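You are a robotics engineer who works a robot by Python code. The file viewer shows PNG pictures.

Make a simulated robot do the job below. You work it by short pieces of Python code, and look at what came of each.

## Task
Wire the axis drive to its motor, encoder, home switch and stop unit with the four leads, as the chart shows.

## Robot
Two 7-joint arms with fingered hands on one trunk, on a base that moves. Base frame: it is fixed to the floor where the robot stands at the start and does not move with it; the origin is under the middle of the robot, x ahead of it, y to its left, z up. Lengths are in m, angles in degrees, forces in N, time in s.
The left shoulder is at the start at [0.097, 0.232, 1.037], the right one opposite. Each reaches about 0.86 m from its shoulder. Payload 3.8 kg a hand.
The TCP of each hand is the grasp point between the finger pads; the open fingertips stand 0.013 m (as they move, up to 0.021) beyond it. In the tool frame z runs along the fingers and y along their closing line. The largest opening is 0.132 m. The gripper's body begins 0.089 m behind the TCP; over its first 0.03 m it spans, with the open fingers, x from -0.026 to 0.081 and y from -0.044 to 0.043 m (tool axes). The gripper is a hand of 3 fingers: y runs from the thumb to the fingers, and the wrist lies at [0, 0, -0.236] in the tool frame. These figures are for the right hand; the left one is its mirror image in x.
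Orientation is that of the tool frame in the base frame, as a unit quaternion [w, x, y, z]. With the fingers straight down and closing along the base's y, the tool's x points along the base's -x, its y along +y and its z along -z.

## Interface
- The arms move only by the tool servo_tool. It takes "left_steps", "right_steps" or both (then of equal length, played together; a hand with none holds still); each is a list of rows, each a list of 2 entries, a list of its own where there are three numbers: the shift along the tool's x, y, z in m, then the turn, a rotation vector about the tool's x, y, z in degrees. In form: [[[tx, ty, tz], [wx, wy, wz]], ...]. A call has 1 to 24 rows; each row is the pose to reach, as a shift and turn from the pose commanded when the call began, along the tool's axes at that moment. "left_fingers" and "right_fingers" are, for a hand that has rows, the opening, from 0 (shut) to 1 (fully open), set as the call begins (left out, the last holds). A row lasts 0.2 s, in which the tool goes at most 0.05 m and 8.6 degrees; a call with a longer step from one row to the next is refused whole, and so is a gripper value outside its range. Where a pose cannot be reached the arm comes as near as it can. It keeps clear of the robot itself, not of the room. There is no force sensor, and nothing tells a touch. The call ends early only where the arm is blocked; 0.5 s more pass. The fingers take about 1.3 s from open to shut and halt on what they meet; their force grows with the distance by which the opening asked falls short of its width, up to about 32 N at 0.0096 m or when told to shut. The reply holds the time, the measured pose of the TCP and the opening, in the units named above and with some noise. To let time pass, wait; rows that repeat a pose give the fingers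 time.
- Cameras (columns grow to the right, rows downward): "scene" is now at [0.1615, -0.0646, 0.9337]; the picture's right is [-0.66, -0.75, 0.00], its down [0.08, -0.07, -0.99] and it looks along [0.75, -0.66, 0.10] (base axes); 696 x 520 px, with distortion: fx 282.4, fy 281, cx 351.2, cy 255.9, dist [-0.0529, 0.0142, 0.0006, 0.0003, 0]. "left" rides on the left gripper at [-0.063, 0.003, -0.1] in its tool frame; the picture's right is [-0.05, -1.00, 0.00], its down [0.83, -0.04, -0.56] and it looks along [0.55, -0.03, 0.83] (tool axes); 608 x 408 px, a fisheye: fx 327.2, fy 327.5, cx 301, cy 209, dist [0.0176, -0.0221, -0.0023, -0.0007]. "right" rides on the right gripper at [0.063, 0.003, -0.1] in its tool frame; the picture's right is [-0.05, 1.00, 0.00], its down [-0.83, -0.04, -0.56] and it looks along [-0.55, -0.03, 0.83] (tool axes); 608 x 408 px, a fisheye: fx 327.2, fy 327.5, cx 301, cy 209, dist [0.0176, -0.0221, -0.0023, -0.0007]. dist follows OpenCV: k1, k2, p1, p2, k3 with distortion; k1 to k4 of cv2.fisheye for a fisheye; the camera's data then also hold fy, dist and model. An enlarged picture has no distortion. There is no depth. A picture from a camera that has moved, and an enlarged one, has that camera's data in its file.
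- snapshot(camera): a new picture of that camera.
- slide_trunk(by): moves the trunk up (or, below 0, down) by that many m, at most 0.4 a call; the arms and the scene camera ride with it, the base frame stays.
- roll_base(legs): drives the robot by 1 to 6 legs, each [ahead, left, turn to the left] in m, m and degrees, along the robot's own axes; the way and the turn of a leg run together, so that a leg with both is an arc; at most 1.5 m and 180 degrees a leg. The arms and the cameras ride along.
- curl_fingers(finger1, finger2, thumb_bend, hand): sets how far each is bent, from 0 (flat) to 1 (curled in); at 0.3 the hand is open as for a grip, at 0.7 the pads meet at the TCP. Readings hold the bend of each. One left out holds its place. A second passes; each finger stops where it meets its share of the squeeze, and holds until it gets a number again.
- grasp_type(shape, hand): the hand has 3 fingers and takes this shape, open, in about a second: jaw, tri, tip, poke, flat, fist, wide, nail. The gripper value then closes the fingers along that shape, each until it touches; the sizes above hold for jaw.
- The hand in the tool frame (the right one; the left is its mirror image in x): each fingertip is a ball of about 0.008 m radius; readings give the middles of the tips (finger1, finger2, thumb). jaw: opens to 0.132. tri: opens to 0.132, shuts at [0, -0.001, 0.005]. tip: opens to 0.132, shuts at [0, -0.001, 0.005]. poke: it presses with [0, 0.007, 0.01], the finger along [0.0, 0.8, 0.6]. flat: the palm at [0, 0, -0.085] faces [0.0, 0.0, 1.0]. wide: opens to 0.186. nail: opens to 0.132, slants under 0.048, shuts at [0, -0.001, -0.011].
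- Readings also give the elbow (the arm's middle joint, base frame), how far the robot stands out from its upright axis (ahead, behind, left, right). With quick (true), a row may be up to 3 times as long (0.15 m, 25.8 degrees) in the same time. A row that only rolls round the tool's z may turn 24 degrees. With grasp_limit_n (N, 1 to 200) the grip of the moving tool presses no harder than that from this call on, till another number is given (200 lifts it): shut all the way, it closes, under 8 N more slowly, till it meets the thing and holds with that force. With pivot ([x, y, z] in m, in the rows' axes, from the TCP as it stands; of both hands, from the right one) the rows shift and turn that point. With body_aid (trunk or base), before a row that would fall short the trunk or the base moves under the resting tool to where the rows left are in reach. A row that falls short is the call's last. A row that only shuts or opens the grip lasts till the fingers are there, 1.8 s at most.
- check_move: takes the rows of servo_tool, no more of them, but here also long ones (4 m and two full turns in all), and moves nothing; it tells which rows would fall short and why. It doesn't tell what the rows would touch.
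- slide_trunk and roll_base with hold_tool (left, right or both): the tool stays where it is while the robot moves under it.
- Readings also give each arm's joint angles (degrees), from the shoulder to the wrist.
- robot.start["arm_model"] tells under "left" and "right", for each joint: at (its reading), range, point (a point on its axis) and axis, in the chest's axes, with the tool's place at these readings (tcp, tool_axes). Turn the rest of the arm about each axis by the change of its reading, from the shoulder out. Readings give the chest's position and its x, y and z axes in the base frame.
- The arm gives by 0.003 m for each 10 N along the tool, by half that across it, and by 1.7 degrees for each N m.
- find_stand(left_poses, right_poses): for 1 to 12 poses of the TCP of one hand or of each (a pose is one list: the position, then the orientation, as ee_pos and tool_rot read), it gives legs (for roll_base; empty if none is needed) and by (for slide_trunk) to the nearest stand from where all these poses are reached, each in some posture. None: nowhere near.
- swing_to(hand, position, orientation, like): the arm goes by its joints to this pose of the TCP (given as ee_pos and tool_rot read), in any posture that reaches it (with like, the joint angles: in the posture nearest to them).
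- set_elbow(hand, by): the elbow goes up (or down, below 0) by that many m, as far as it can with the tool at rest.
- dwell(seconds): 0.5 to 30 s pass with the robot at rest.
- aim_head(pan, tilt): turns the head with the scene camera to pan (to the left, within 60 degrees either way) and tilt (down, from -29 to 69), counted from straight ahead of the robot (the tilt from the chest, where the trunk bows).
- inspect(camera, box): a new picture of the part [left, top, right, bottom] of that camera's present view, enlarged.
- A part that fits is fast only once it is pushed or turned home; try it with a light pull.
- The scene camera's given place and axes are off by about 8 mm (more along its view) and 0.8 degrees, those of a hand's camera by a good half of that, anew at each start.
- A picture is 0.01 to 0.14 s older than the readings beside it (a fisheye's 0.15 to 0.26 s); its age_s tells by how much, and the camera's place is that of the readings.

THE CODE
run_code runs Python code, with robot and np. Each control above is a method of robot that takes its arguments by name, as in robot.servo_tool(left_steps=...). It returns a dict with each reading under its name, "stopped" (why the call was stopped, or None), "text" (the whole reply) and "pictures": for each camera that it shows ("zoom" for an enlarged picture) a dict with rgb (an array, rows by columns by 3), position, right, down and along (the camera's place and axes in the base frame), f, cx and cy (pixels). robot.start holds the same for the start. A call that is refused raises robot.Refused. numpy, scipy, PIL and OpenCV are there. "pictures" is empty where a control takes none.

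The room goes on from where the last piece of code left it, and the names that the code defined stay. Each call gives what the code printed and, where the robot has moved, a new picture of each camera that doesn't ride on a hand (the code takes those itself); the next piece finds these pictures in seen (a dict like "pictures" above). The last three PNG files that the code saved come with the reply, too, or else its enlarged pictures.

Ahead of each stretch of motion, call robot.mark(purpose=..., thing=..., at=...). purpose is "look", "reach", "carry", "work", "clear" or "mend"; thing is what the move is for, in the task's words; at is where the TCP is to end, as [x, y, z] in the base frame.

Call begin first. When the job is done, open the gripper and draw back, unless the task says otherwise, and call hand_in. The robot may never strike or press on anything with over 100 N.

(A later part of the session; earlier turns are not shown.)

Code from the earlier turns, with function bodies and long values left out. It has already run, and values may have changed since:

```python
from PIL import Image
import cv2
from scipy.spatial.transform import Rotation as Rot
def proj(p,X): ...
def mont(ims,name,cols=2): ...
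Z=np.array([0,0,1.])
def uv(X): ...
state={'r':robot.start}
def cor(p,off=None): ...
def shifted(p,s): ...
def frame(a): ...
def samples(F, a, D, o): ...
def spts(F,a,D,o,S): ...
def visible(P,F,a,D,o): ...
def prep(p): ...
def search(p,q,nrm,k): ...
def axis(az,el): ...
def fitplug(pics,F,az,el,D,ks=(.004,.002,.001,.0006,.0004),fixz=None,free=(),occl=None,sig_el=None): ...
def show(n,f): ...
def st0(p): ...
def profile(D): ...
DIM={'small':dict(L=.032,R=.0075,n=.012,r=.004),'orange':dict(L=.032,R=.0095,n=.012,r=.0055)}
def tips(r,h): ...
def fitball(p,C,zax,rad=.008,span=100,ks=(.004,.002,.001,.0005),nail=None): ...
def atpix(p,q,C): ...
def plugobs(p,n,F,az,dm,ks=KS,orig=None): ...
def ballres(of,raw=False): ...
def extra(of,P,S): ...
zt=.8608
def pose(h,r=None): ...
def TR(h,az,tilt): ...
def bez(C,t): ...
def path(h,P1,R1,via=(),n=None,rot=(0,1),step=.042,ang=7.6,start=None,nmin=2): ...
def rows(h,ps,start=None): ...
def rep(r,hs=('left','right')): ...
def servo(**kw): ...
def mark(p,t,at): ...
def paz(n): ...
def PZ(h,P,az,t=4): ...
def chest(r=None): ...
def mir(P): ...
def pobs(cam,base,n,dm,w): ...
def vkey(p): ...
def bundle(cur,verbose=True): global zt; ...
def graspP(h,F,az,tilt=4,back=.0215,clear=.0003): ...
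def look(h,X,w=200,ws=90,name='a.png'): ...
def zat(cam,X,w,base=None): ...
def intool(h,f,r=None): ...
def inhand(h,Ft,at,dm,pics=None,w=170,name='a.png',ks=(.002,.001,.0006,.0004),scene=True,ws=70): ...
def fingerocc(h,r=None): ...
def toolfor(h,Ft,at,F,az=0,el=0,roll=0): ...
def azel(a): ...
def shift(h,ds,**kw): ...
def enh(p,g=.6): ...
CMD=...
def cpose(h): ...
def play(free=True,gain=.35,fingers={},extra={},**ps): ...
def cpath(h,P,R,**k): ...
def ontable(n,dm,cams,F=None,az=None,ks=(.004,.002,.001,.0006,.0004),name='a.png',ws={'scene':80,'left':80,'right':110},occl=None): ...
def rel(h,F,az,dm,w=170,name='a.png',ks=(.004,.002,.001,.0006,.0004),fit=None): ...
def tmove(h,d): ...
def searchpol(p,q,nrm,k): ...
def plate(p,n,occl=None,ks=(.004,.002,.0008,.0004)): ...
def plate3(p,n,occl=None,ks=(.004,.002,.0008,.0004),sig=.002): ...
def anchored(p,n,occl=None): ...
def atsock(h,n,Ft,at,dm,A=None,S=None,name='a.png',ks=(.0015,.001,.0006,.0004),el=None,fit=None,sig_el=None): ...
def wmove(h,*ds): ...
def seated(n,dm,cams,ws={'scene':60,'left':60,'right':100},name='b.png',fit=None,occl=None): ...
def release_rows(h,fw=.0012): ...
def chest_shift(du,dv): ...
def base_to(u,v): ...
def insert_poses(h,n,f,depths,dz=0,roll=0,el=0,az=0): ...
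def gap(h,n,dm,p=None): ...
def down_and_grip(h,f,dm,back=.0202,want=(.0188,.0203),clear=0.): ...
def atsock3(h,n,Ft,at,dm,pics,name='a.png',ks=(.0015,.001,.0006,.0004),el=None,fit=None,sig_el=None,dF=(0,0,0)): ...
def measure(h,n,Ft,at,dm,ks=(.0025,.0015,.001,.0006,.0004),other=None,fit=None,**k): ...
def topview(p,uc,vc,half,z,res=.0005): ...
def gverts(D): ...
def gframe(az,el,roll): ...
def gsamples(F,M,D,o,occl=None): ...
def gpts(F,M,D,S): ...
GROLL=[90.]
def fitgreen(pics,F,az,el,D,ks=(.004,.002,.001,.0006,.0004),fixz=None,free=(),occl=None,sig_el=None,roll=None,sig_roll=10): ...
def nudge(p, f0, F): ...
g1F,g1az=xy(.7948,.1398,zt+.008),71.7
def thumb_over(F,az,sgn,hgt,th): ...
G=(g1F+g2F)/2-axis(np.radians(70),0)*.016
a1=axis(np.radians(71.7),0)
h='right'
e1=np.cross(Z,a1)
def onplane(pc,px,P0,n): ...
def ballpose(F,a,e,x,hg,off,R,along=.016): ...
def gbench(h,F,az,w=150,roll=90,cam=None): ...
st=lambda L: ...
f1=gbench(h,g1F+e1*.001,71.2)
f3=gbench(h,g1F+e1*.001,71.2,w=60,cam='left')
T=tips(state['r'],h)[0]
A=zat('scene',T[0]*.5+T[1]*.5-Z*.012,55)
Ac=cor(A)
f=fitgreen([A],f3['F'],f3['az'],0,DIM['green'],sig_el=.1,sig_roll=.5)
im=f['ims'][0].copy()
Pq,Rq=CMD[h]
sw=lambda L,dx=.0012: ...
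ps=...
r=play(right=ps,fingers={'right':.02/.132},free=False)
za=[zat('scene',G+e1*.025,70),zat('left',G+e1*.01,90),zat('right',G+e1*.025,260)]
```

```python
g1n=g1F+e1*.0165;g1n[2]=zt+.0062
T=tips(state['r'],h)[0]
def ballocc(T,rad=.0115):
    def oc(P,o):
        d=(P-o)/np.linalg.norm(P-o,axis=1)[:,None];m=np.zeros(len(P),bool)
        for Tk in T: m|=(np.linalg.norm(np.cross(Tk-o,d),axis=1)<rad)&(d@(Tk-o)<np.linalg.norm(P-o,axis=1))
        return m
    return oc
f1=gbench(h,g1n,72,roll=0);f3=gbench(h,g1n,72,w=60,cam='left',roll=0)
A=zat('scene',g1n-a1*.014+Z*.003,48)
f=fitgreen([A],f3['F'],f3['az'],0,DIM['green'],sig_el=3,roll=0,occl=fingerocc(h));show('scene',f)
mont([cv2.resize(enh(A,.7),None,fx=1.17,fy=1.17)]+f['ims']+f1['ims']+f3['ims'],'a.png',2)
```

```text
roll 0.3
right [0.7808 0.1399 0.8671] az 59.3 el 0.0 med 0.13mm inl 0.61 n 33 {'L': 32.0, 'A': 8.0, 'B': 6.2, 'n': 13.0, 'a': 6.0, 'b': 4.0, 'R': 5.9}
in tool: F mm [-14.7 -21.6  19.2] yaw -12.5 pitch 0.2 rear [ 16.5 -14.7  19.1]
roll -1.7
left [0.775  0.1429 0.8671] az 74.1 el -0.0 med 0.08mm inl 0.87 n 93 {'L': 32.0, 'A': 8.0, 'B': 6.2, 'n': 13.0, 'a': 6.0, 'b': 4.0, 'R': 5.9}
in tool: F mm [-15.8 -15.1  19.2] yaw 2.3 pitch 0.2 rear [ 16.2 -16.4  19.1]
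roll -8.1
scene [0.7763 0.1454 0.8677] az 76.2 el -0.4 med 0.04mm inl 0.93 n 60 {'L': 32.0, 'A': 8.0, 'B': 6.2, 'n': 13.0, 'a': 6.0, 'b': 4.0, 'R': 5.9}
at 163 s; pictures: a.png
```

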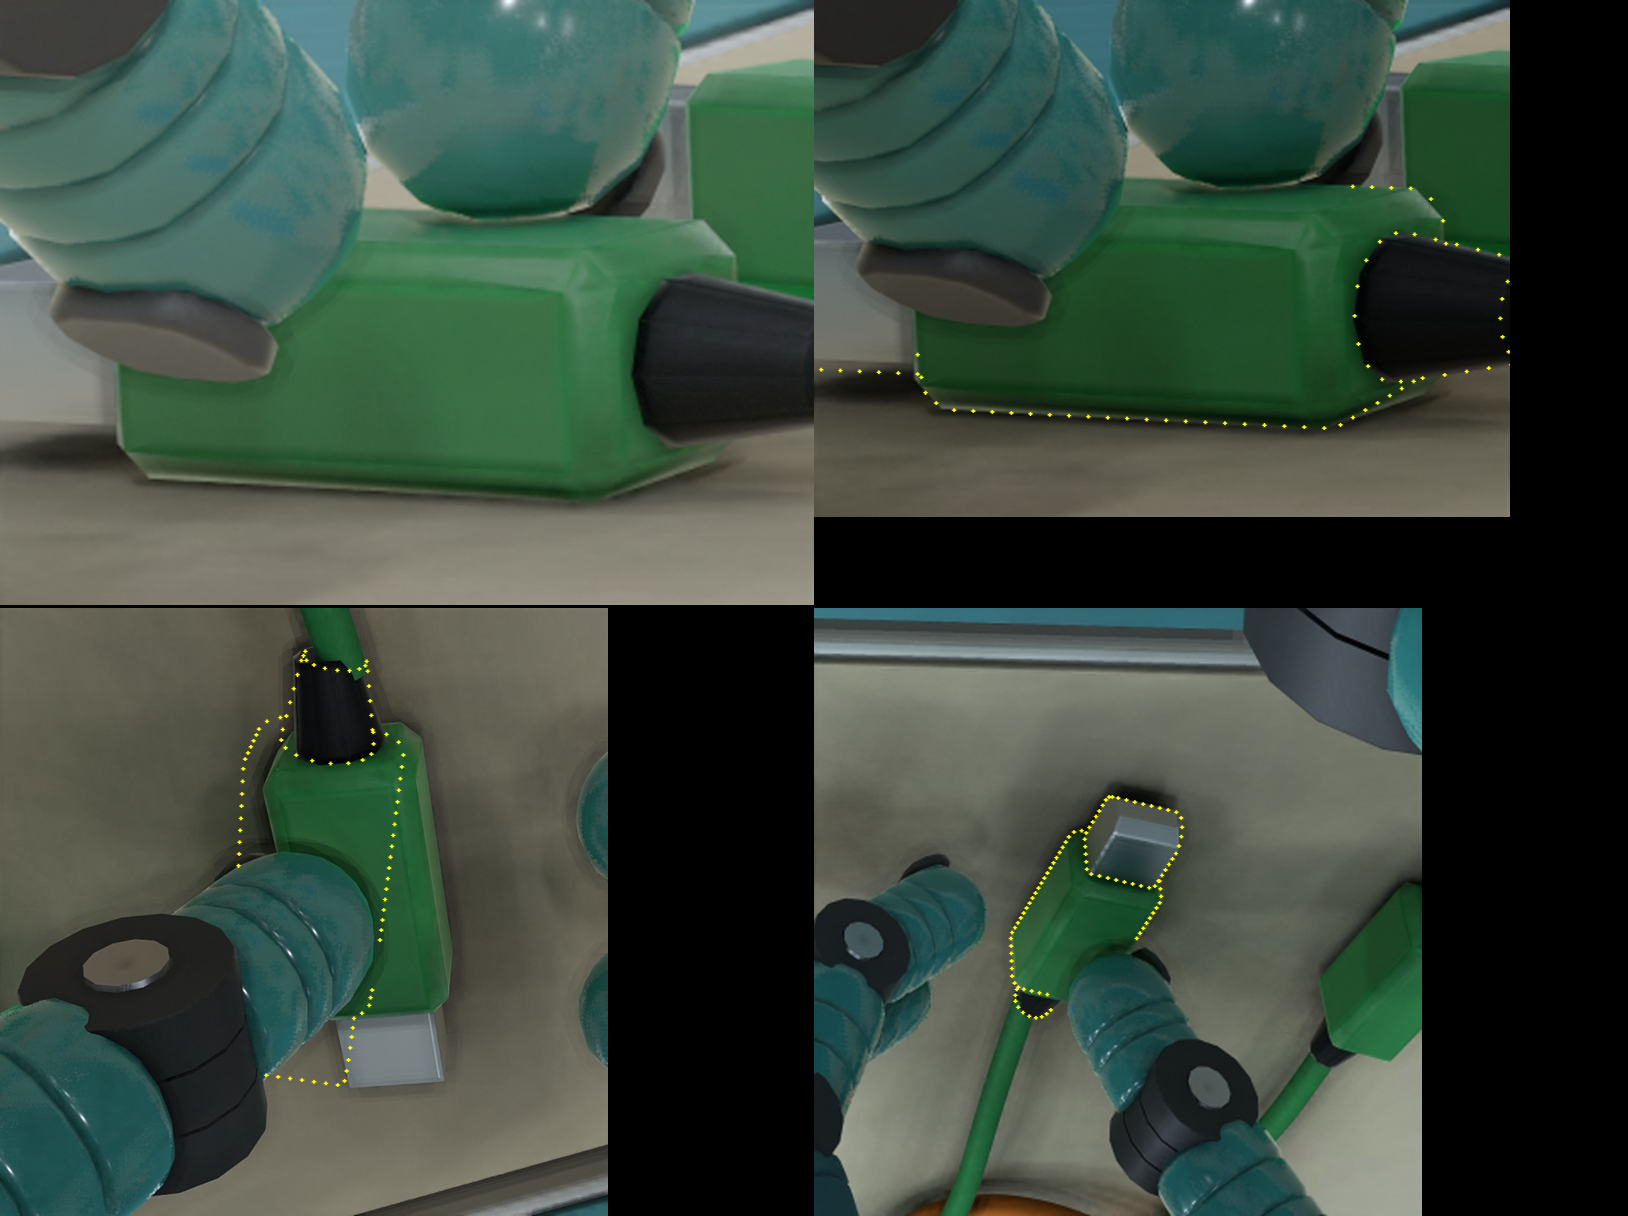

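View /workdir/runs/start0/a.png

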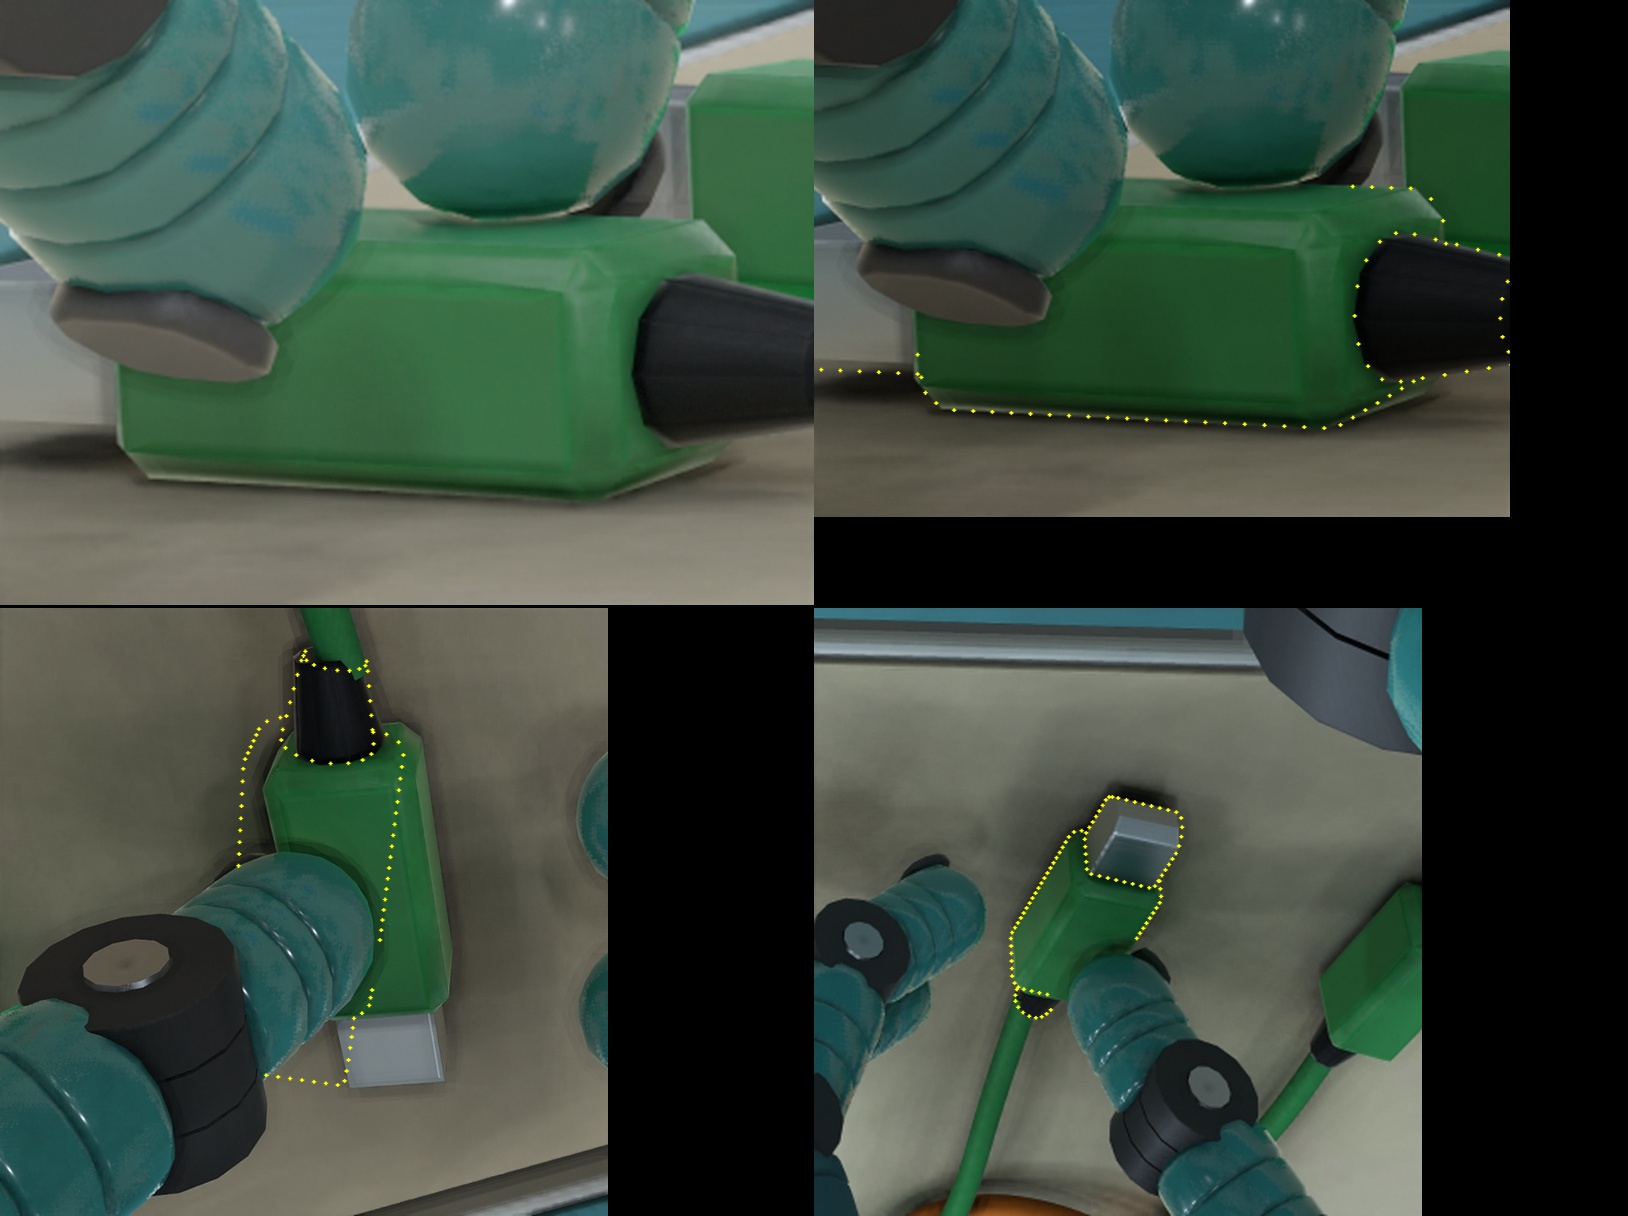

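```python
GROLL[0]=0
f1=gbench(h,f3['F'],74.5,roll=0)
Fg=(f1['F']+f3['F'])/2;azg=(f1['az']+f3['az'])/2
def gpose(F,az,tilt=3,roll=2,back=.020,clear=.0003):
    R=TR('right',az,tilt);R=R@Rot.from_rotvec([np.radians(-roll),0,0]).as_matrix()
    a=axis(np.radians(az),0);tp=np.array([[.012,.016,.0053],[-.012,.016,.0053],[0,-.0176,.0042]])@R.T
    M=F-a*back;P=M-R@np.array([0,-.0008,.005]);P[2]=zt+.008+clear-tp[:,2].min();print('tip heights',np.round((P[2]+tp[:,2]-zt)*1000,1))
    return P,R
Pg,Rg=gpose(Fg,azg);print(uv(Pg),uv(pose(h)[0]),uv(CMD[h][0]))
```

```text
roll 0.8
right [0.772  0.1441 0.8671] az 74.1 el 0.0 med 0.04mm inl 0.81 n 96 {'L': 32.0, 'A': 8.0, 'B': 6.2, 'n': 13.0, 'a': 6.0, 'b': 4.0, 'R': 5.9}
in tool: F mm [-15.9 -11.9  19.2] yaw 2.3 pitch 0.2 rear [ 16.  -13.2  19.1]
tip heights [8.3 9.6 8.9]
[0.7673 0.1242 0.8746] [0.7556 0.1326 0.8862] [0.7547 0.1335 0.8854]
at 163 s; pictures: 662_zoom.png
```

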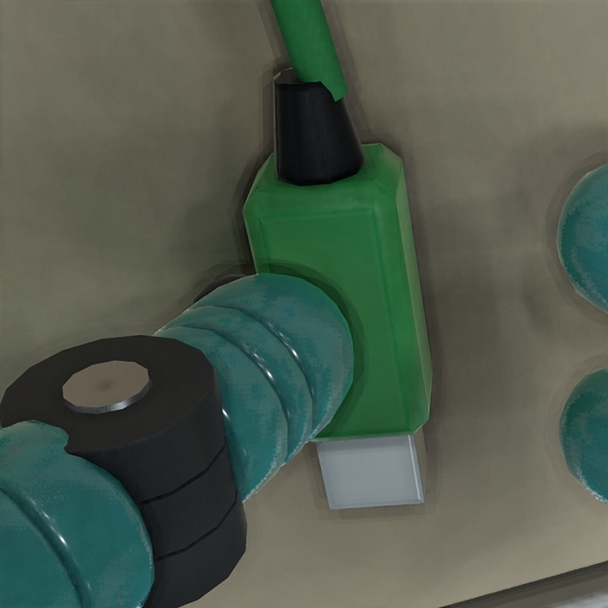

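```python
Pg,Rg=gpose(f1['F'],f1['az']);Pc,Rc=CMD[h];off=(Pc-pose(h)[0])*.5
Pa=Pg+off+Z*.0125
ps=cpath(h,Pa,Rg,via=[(Pc+Pa)/2+Z*.002],n=3);ps.append((Pa-Z*.002,Rg))
mark('reach','green lead plug',Pg)
r=play(right=ps,fingers={'right':.025/.132},free=False)
f1=gbench(h,f1['F'],f1['az'],roll=0)
mont([enh(zat('scene',f1['F']-a1*.014+Z*.003,70),.8),f1['ims'][0]],'a.png',2)
```

```text
tip heights [8.3 9.6 8.9]
t 164.5 stopped None
right [0.7668 0.1246 0.8853] az 73.95 tilt 2.97 roll 2.03 w 0.0240 [152.5, 30.3, -103.8, 89.2, -53.6, 67.9, 94.5] [[0.0121, 0.02, 0.0048], [-0.0119, 0.0202, 0.0048], [0.0005, -0.0207, 0.0044]]
right off aim mm [ 1.5 -0.6  0.6] deg [-0.02  0.03  0.17]
roll -2.1
right [0.7766 0.1444 0.8671] az 73.6 el -0.0 med 0.09mm inl 0.79 n 19 {'L': 32.0, 'A': 8.0, 'B': 6.2, 'n': 13.0, 'a': 6.0, 'b': 4.0, 'R': 5.9}
in tool: F mm [-20.7  -4.6  19.2] yaw -0.5 pitch 3.0 rear [11.2 -4.3 17.5]
at 165 s; pictures: scene, a.png
```

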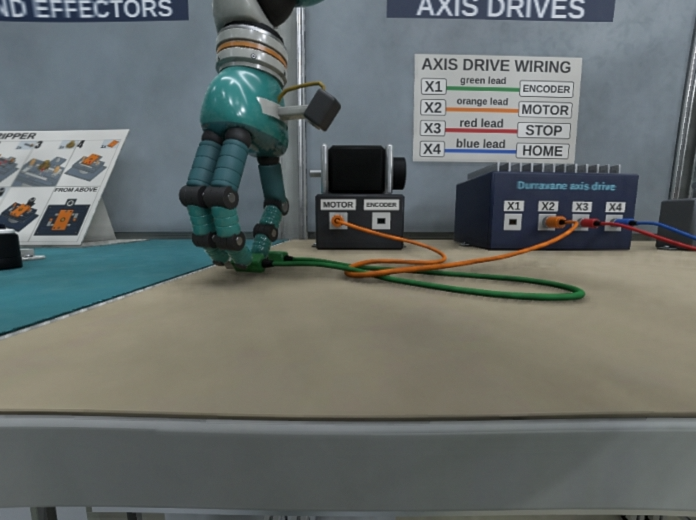

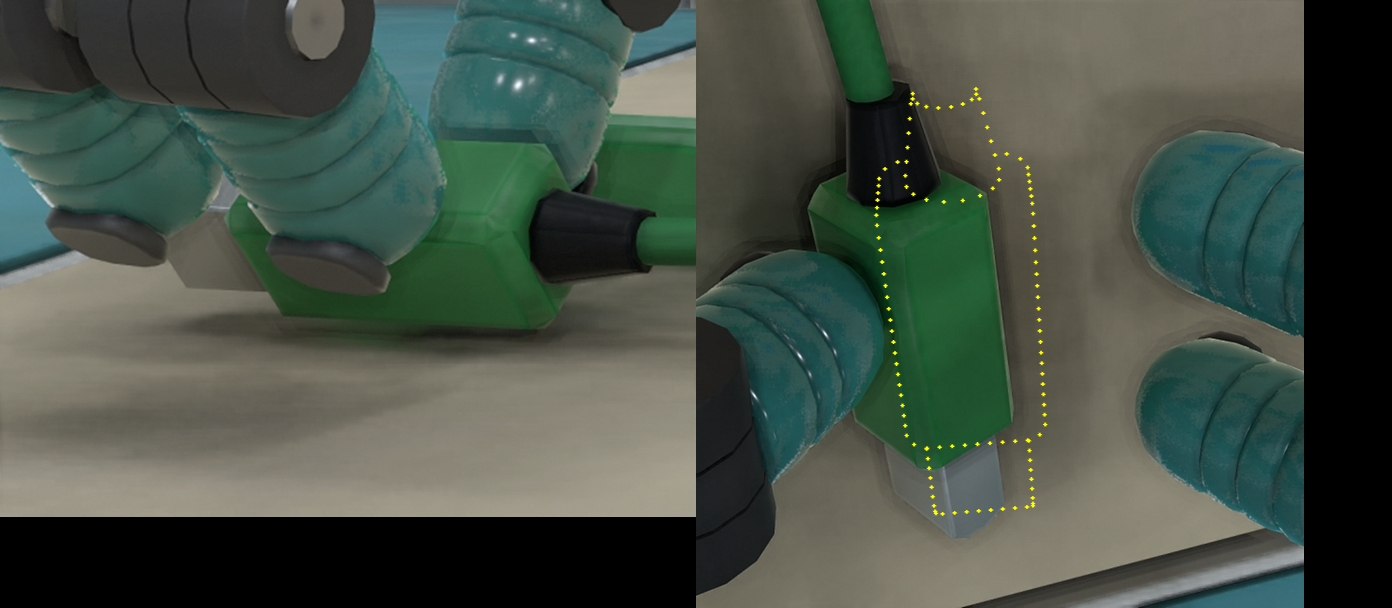

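```python
def gtilt(cam,F,az,th,w=150):
    t=np.radians(th);hz=zt+8*np.cos(t)/1000+6.2*np.sin(t)/1000;F=F+Z*(hz-F[2])
    A=zat(cam,F-axis(np.radians(az),0)*.014,w);best=None
    for ro in (90-th,th-90):
        f=fitgreen([A],F,az,0,DIM['green'],fixz=hz,sig_el=.1,roll=ro,sig_roll=30,occl=fingerocc(h))
        if best is None or f['inl']*f['n']>best['inl']*best['n']: best=f
    show(cam,best);intool(h,best);return best
fa=gtilt('right',f1['F']-e1*.003,73.6,40);fb=gtilt('left',fa['F'],fa['az'],40,w=60)
mont(fa['ims']+fb['ims'],'a.png',2)
```

```text
roll 47.1
roll -57.0
right [0.7805 0.1414 0.871 ] az 75.1 el 0.0 med 0.11mm inl 0.78 n 89 {'L': 32.0, 'A': 8.0, 'B': 6.2, 'n': 13.0, 'a': 6.0, 'b': 4.0, 'R': 5.9}
in tool: F mm [-19.1  -9.   15. ] yaw 1.1 pitch 3.0 rear [12.8 -9.6 13.3]
roll 45.6
roll -39.5
left [0.7799 0.1419 0.871 ] az 76.4 el -0.0 med 0.08mm inl 0.73 n 90 {'L': 32.0, 'A': 8.0, 'B': 6.2, 'n': 13.0, 'a': 6.0, 'b': 4.0, 'R': 5.9}
in tool: F mm [-19.5  -8.3  15. ] yaw 2.4 pitch 3.1 rear [12.4 -9.7 13.3]
at 165 s; pictures: a.png
```

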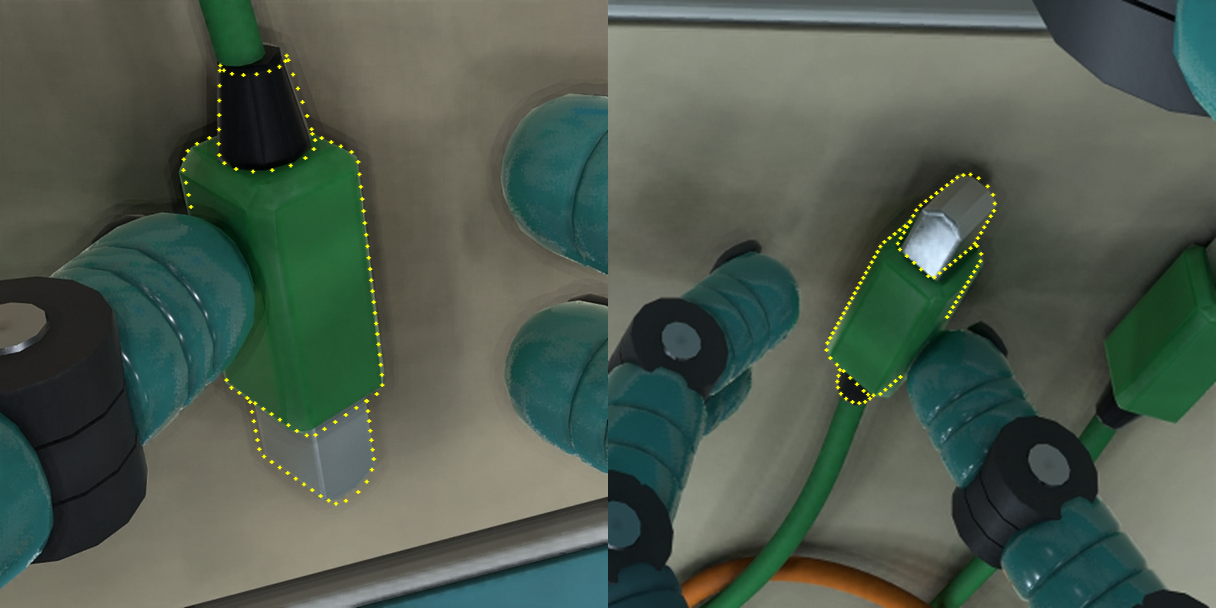

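```python
Pq,Rq=CMD[h];ag=axis(np.radians(75.5),0);eg=np.cross(Z,ag)
sw=lambda L:[(Pq+eg*(x+10.4)/1000+Z*(hg-19.3)/1000,Rq) for x,hg in L]
ps=sw([(-7.5,20.6),(-3,21.2),(2,21.2),(7,21.2),(8,22.8)])
mark('mend','green lead plug (roll it flat)',ps[-1][0])
r=play(right=ps+[ps[-1]],free=False)
Fg=fa['F']+eg*.008
fa=gbench(h,Fg,75.5,roll=0);fb=gbench(h,fa['F'],fa['az'],w=60,cam='left',roll=0)
mont([enh(zat('scene',Fg-ag*.014+Z*.003,60),.8)]+fa['ims']+fb['ims'],'a.png',3)
```

```text
t 166.1 stopped None
right [0.748  0.1283 0.8893] az 73.96 tilt 2.82 roll 1.97 w 0.0243 [153.8, 30.2, -103.3, 92.0, -53.3, 67.1, 97.3] [[0.0121, 0.02, 0.0048], [-0.0119, 0.0202, 0.0048], [-0.0011, -0.0219, 0.0044]]
right off aim mm [ 0.5 -1.5  1.1] deg [0.03 0.18 0.17]
roll 14.6
right [0.7648 0.146  0.8671] az 80.9 el -0.0 med 0.14mm inl 0.71 n 82 {'L': 32.0, 'A': 8.0, 'B': 6.2, 'n': 13.0, 'a': 6.0, 'b': 4.0, 'R': 5.9}
in tool: F mm [-20.5 -12.1  22.8] yaw 6.8 pitch 3.0 rear [ 11.2 -15.9  21.1]
roll 12.0
left [0.7644 0.1421 0.8671] az 80.7 el -0.0 med 0.09mm inl 0.83 n 99 {'L': 32.0, 'A': 8.0, 'B': 6.2, 'n': 13.0, 'a': 6.0, 'b': 4.0, 'R': 5.9}
in tool: F mm [-16.7 -12.7  22.6] yaw 6.7 pitch 3.0 rear [ 15.1 -16.4  20.9]
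at 166 s; pictures: scene
```

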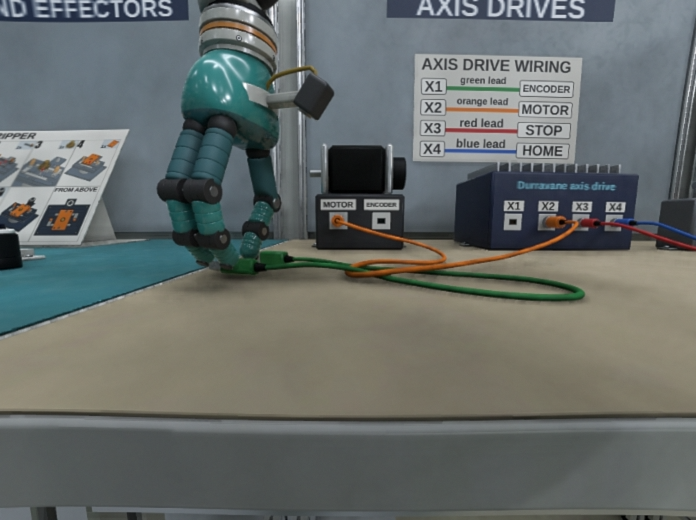

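View /workdir/runs/start0/a.png

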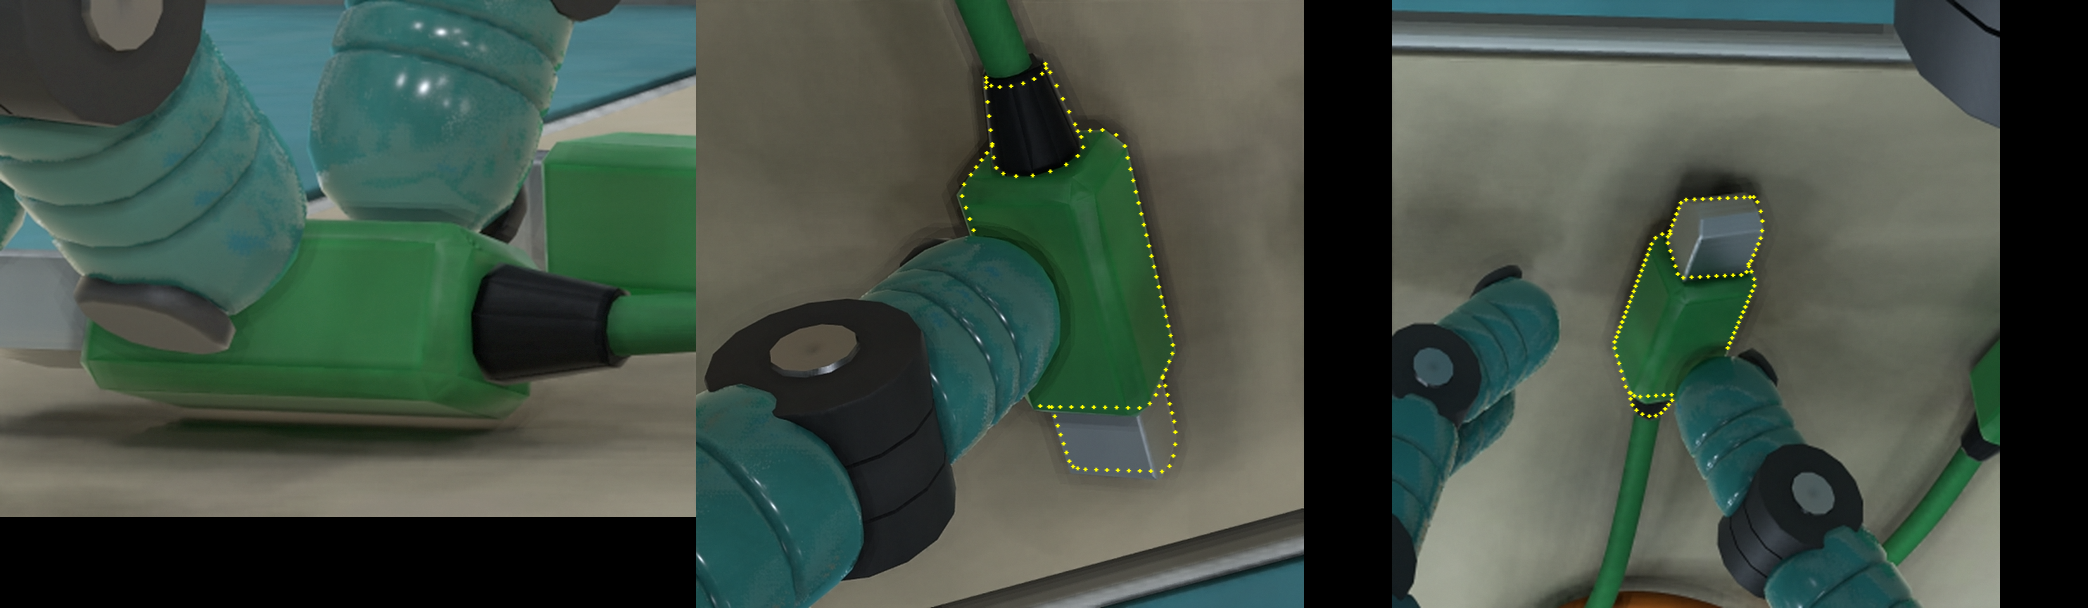

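```python
def gstate(F,az,th,show_=True):
    # plug resting on one bottom edge: iterate lean (th, 90=flat) and height
    pr=zat('right',F-axis(np.radians(az),0)*.014,150);pl=zat('left',F-axis(np.radians(az),0)*.014,60);sc=zat('scene',F-axis(np.radians(az),0)*.014+Z*.003,60);out=[]
    for A in (pr,pl):
        t_=th;F_=F.copy();az_=az
        for it in range(3):
            t=np.radians(t_);hz=zt+8*abs(np.cos(t))/1000+6.2*np.sin(t)/1000;F_[2]=hz
            with contextlib.redirect_stdout(io.StringIO()): f=fitgreen([A],F_,az_,0,DIM['green'],fixz=hz,sig_el=.1,roll=90-t_,sig_roll=30,occl=fingerocc(h),ks=(.004,.002,.001,.0006,.0004) if it==0 else (.001,.0006,.0004))
            t_=90-f['roll'];F_=f['F'].copy();az_=f['az']
        f['th']=t_;out.append(f);show('th %.1f'%t_,f);intool(h,f)
        a=f['a'];e=np.cross(Z,a);t=np.radians(t_);piv=f['F']-e*(8*np.sin(t)-6.2*np.cos(t))/1000;f['piv']=piv-Z*(piv[2]-zt);f['e']=e
        T=tips(state['r'],h)[0];print('  tips (back,x,h) mm',[np.round([-(p-piv)@a*1000,(p-piv)@e*1000,(p[2]-zt)*1000],1).tolist() for p in T])
    mont([enh(sc,.8)]+out[0]['ims']+out[1]['ims'],'a.png',3);return out
import contextlib,io
fa,fb=gstate(fa['F'],80.8,72)
```

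```text
th 72.3 [0.7645 0.1453 0.8692] az 80.6 el 0.0 med 0.08mm inl 0.74 n 95 {'L': 32.0, 'A': 8.0, 'B': 6.2, 'n': 13.0, 'a': 6.0, 'b': 4.0, 'R': 5.9}
in tool: F mm [-19.9 -11.8  20.7] yaw 6.5 pitch 3.0 rear [ 11.9 -15.5  19. ]
  tips (back,x,h) mm [[28.9, 40.6, 23.7], [5.1, 38.0, 24.9], [20.6, -2.6, 23.3]]
th 75.1 [0.7641 0.1445 0.8689] az 80.8 el -0.0 med 0.09mm inl 0.87 n 99 {'L': 32.0, 'A': 8.0, 'B': 6.2, 'n': 13.0, 'a': 6.0, 'b': 4.0, 'R': 5.9}
in tool: F mm [-19.  -11.7  20.9] yaw 6.7 pitch 3.0 rear [ 12.7 -15.4  19.2]
  tips (back,x,h) mm [[28.0, 40.8, 23.7], [4.2, 38.2, 24.9], [19.8, -2.3, 23.3]]
at 166 s; pictures: none, as the robot has not moved
```

View /workdir/runs/start0/a.png

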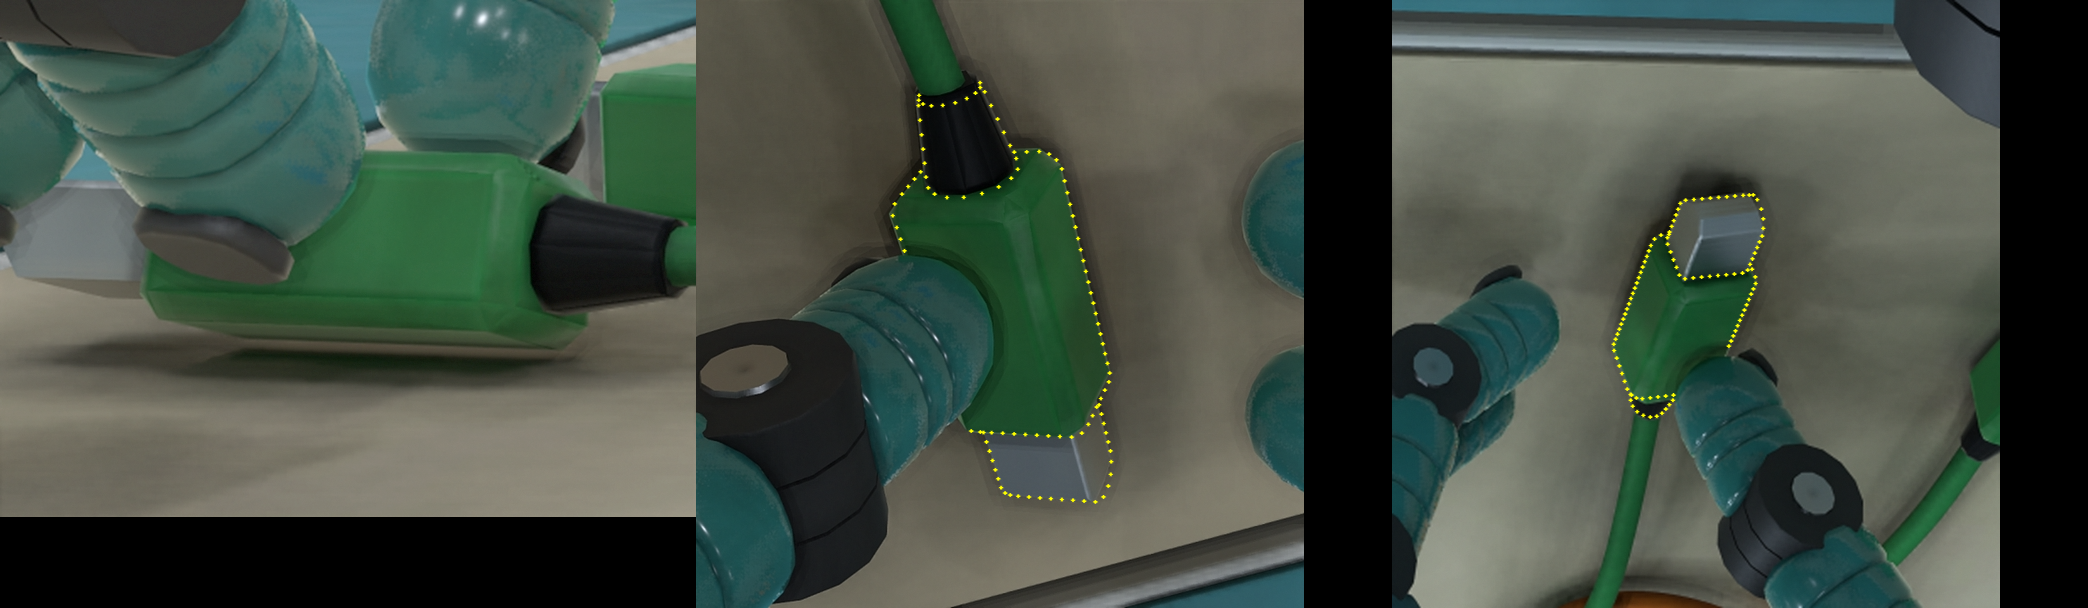

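```python
def side(f,w=55,name='b.png'):
    T=tips(state['r'],h)[0]
    A=zat('scene',f['F']-f['a']*.018+Z*.005,w);Ac=cor(A)
    g=fitgreen([A],f['F'],f['az'],0,DIM['green'],sig_el=3,roll=f['roll'],sig_roll=10,occl=fingerocc(h),ks=(.002,.001,.0006,.0004));show('scene',g)
    im=enh(dict(rgb=g['ims'][0]),.7).copy()
    for Tk in T:
      for t in np.linspace(0,2*np.pi,40):
        w_=proj(Ac,(Tk+.008*(np.cos(t)*Ac['right']+np.sin(t)*Ac['down']))[None])[0];cv2.circle(im,(int(w_[0]),int(w_[1])),2,(255,0,0),-1)
    Image.fromarray(cv2.resize(im,None,fx=1.7,fy=1.7,interpolation=cv2.INTER_CUBIC)).save(name);print(A['f']/((f['F']-Ac['position'])@Ac['along'])/1000*1.7,'px/mm');return g
g=side(fa,62)
r2=robot.snapshot(camera='scene');print(r2['text'][:100], uv(np.array(r2['right_ee_pos'])) if 'right_ee_pos' in r2 else '')
```

```text
roll 26.1
scene [0.7641 0.1463 0.8708] az 83.1 el 0.5 med 0.03mm inl 0.88 n 74 {'L': 32.0, 'A': 8.0, 'B': 6.2, 'n': 13.0, 'a': 6.0, 'b': 4.0, 'R': 5.9}
20.330123706187763 px/mm
taken
at 166 s; pictures: b.png
```

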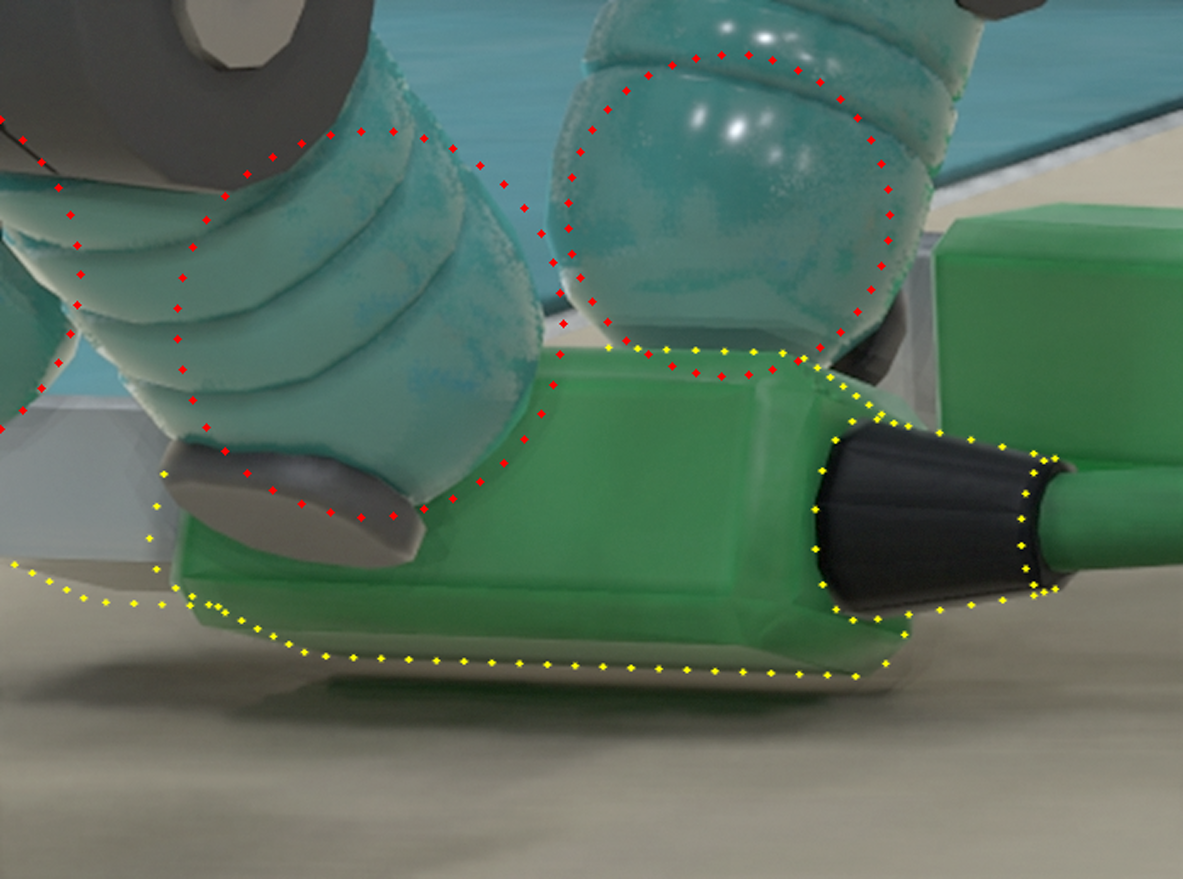

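View /workdir/runs/start0/b.png

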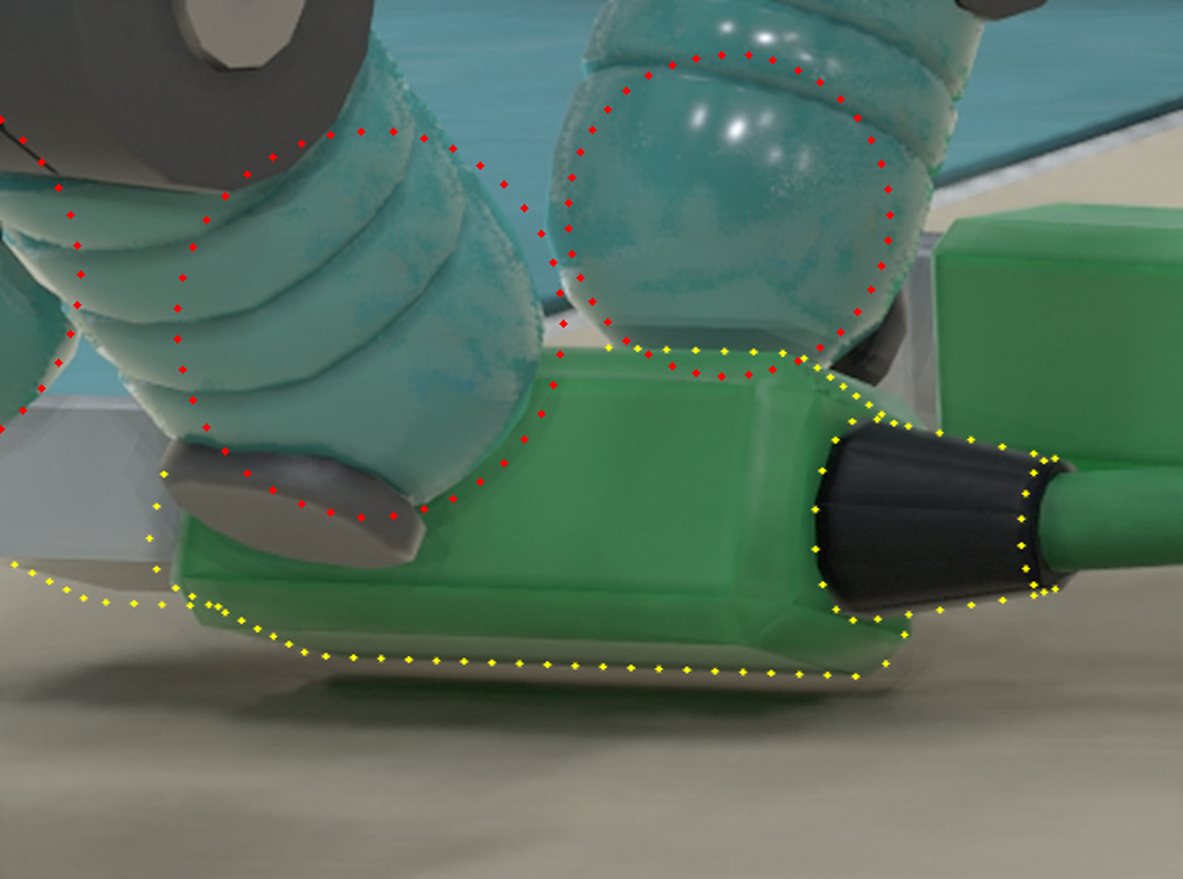

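```python
def HR(az,tilt,roll): return TR('right',az,tilt)@Rot.from_rotvec([np.radians(-roll),0,0]).as_matrix()
def about(pt,d,R1,n=2,start=None):
    # carry tool point pt by world shift d while turning to R1
    P0,R0=start or CMD[h];rv=Rot.from_matrix(R0.T@R1).as_rotvec();X=P0+R0@pt;out=[]
    for k in range(1,n+1):
        R=R0@Rot.from_rotvec(rv*k/n).as_matrix();out.append((X+d*k/n-R@pt,R))
    return out
eg=fa['e'];ag=fa['a']
ps=about(np.array([0,-.021,.0044]),eg*.0012-Z*.0014,HR(83,1.5,7),3)
mark('mend','green lead plug (hold it flat and take it)',ps[-1][0])
r=play(right=ps+[ps[-1]],free=False)
fa,fb=gstate(fa['F']+eg*.003,81,87);g=side(fa,62)
```

```text
t 167.1 stopped None
right [0.7471 0.1254 0.8878] az 83.05 tilt 1.44 roll 6.96 w 0.0242 [150.1, 29.9, -100.2, 87.5, -50.7, 73.0, 84.9] [[0.0121, 0.02, 0.0048], [-0.0119, 0.0202, 0.0048], [-0.0004, -0.0208, 0.0042]]
right off aim mm [ 0.8 -1.5 -0.8] deg [ 0.04  0.06 -0.05]
th 81.3 [0.7627 0.1449 0.8682] az 81.3 el 0.0 med 0.04mm inl 0.85 n 92 {'L': 32.0, 'A': 8.0, 'B': 6.2, 'n': 13.0, 'a': 6.0, 'b': 4.0, 'R': 5.9}
in tool: F mm [-20.7 -15.4  18.4] yaw -1.9 pitch 1.2 rear [ 11.2 -14.3  17.7]
  tips (back,x,h) mm [[34.3, 39.4, 24.3], [10.3, 40.4, 24.9], [20.4, -0.7, 20.2]]
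th 84.6 [0.7619 0.1445 0.8678] az 81.4 el -0.0 med 0.09mm inl 0.89 n 95 {'L': 32.0, 'A': 8.0, 'B': 6.2, 'n': 13.0, 'a': 6.0, 'b': 4.0, 'R': 5.9}
in tool: F mm [-20.2 -14.7  18.8] yaw -1.8 pitch 1.2 rear [ 11.7 -13.7  18.2]
  tips (back,x,h) mm [[33.7, 39.2, 24.3], [9.7, 40.1, 24.9], [20.0, -1.0, 20.2]]
roll -3.0
scene [0.7667 0.1479 0.8687] az 86.4 el 0.8 med 0.06mm inl 0.84 n 68 {'L': 32.0, 'A': 8.0, 'B': 6.2, 'n': 13.0, 'a': 6.0, 'b': 4.0, 'R': 5.9}
20.4617090566443 px/mm
at 167 s; pictures: scene, b.png
```

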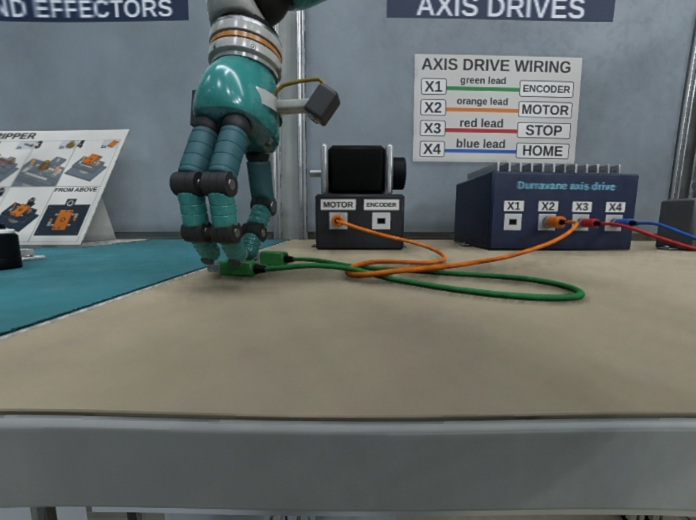

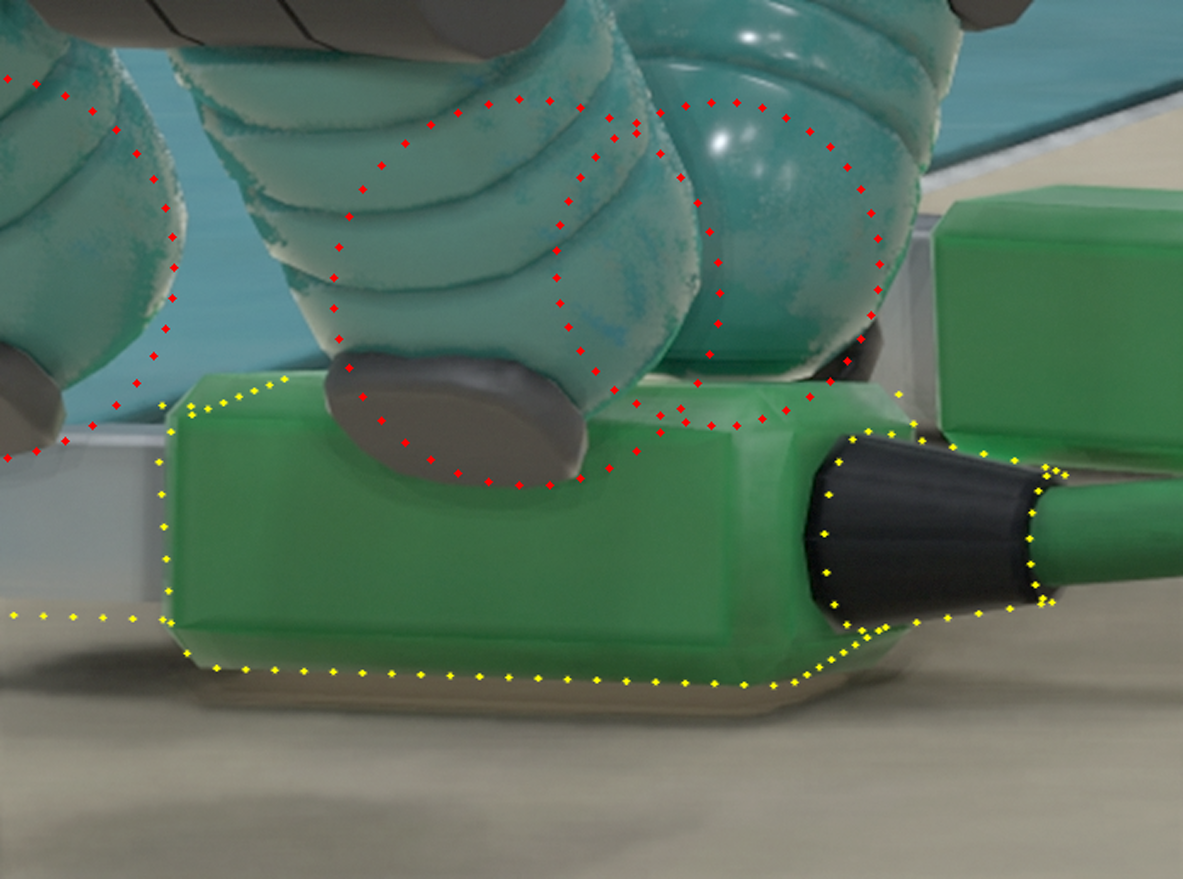

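```python
eg=fa['e'];ag=fa['a']
ps=about(np.array([0,-.015,.004]),-Z*.0008+ag*.001,HR(84,1.5,8),1)
r=play(right=ps+[ps[-1]],fingers={'right':.012/.132},free=False,extra=dict(grasp_limit_n=8))
fa,fb=gstate(fa['F']+eg*.004,82.5,86);g=side(fa,62)
im=Image.open('a.png');im.save('c.png')
```

```text
t 168.2 stopped None
right [0.7475 0.1266 0.8874] az 84.03 tilt 1.35 roll 7.83 w 0.0178 [149.4, 29.5, -99.9, 86.3, -50.2, 73.9, 83.3] [[0.0115, 0.0133, 0.0035], [-0.0119, 0.0139, 0.0038], [0.0003, -0.0148, 0.0019]]
right off aim mm [ 0.9 -1.  -0.6] deg [ 0.17  0.15 -0.01]
th 65.9 [0.7584 0.1429 0.8694] az 74.3 el -0.0 med 0.12mm inl 0.73 n 44 {'L': 32.0, 'A': 8.0, 'B': 6.2, 'n': 13.0, 'a': 6.0, 'b': 4.0, 'R': 5.9}
in tool: F mm [-16.9 -11.6  17. ] yaw -9.9 pitch -0.0 rear [14.6 -6.1 17. ]
  tips (back,x,h) mm [[32.3, 22.4, 24.6], [9.3, 27.0, 24.9], [16.4, -3.3, 22.6]]
th 55.6 [0.7518 0.1452 0.8705] az 90.6 el -0.0 med 0.10mm inl 0.78 n 81 {'L': 32.0, 'A': 8.0, 'B': 6.2, 'n': 13.0, 'a': 6.0, 'b': 4.0, 'R': 5.9}
in tool: F mm [-18.5  -4.8  16.8] yaw 6.4 pitch 2.2 rear [13.3 -8.3 15.6]
  tips (back,x,h) mm [[28.3, 22.6, 24.6], [5.0, 20.5, 24.9], [20.4, -6.6, 22.6]]
roll 24.5
scene [0.7354 0.1369 0.8741] az 79.8 el -1.9 med 0.04mm inl 0.88 n 49 {'L': 32.0, 'A': 8.0, 'B': 6.2, 'n': 13.0, 'a': 6.0, 'b': 4.0, 'R': 5.9}
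20.816329652552778 px/mm
at 169 s; pictures: scene, b.png
```

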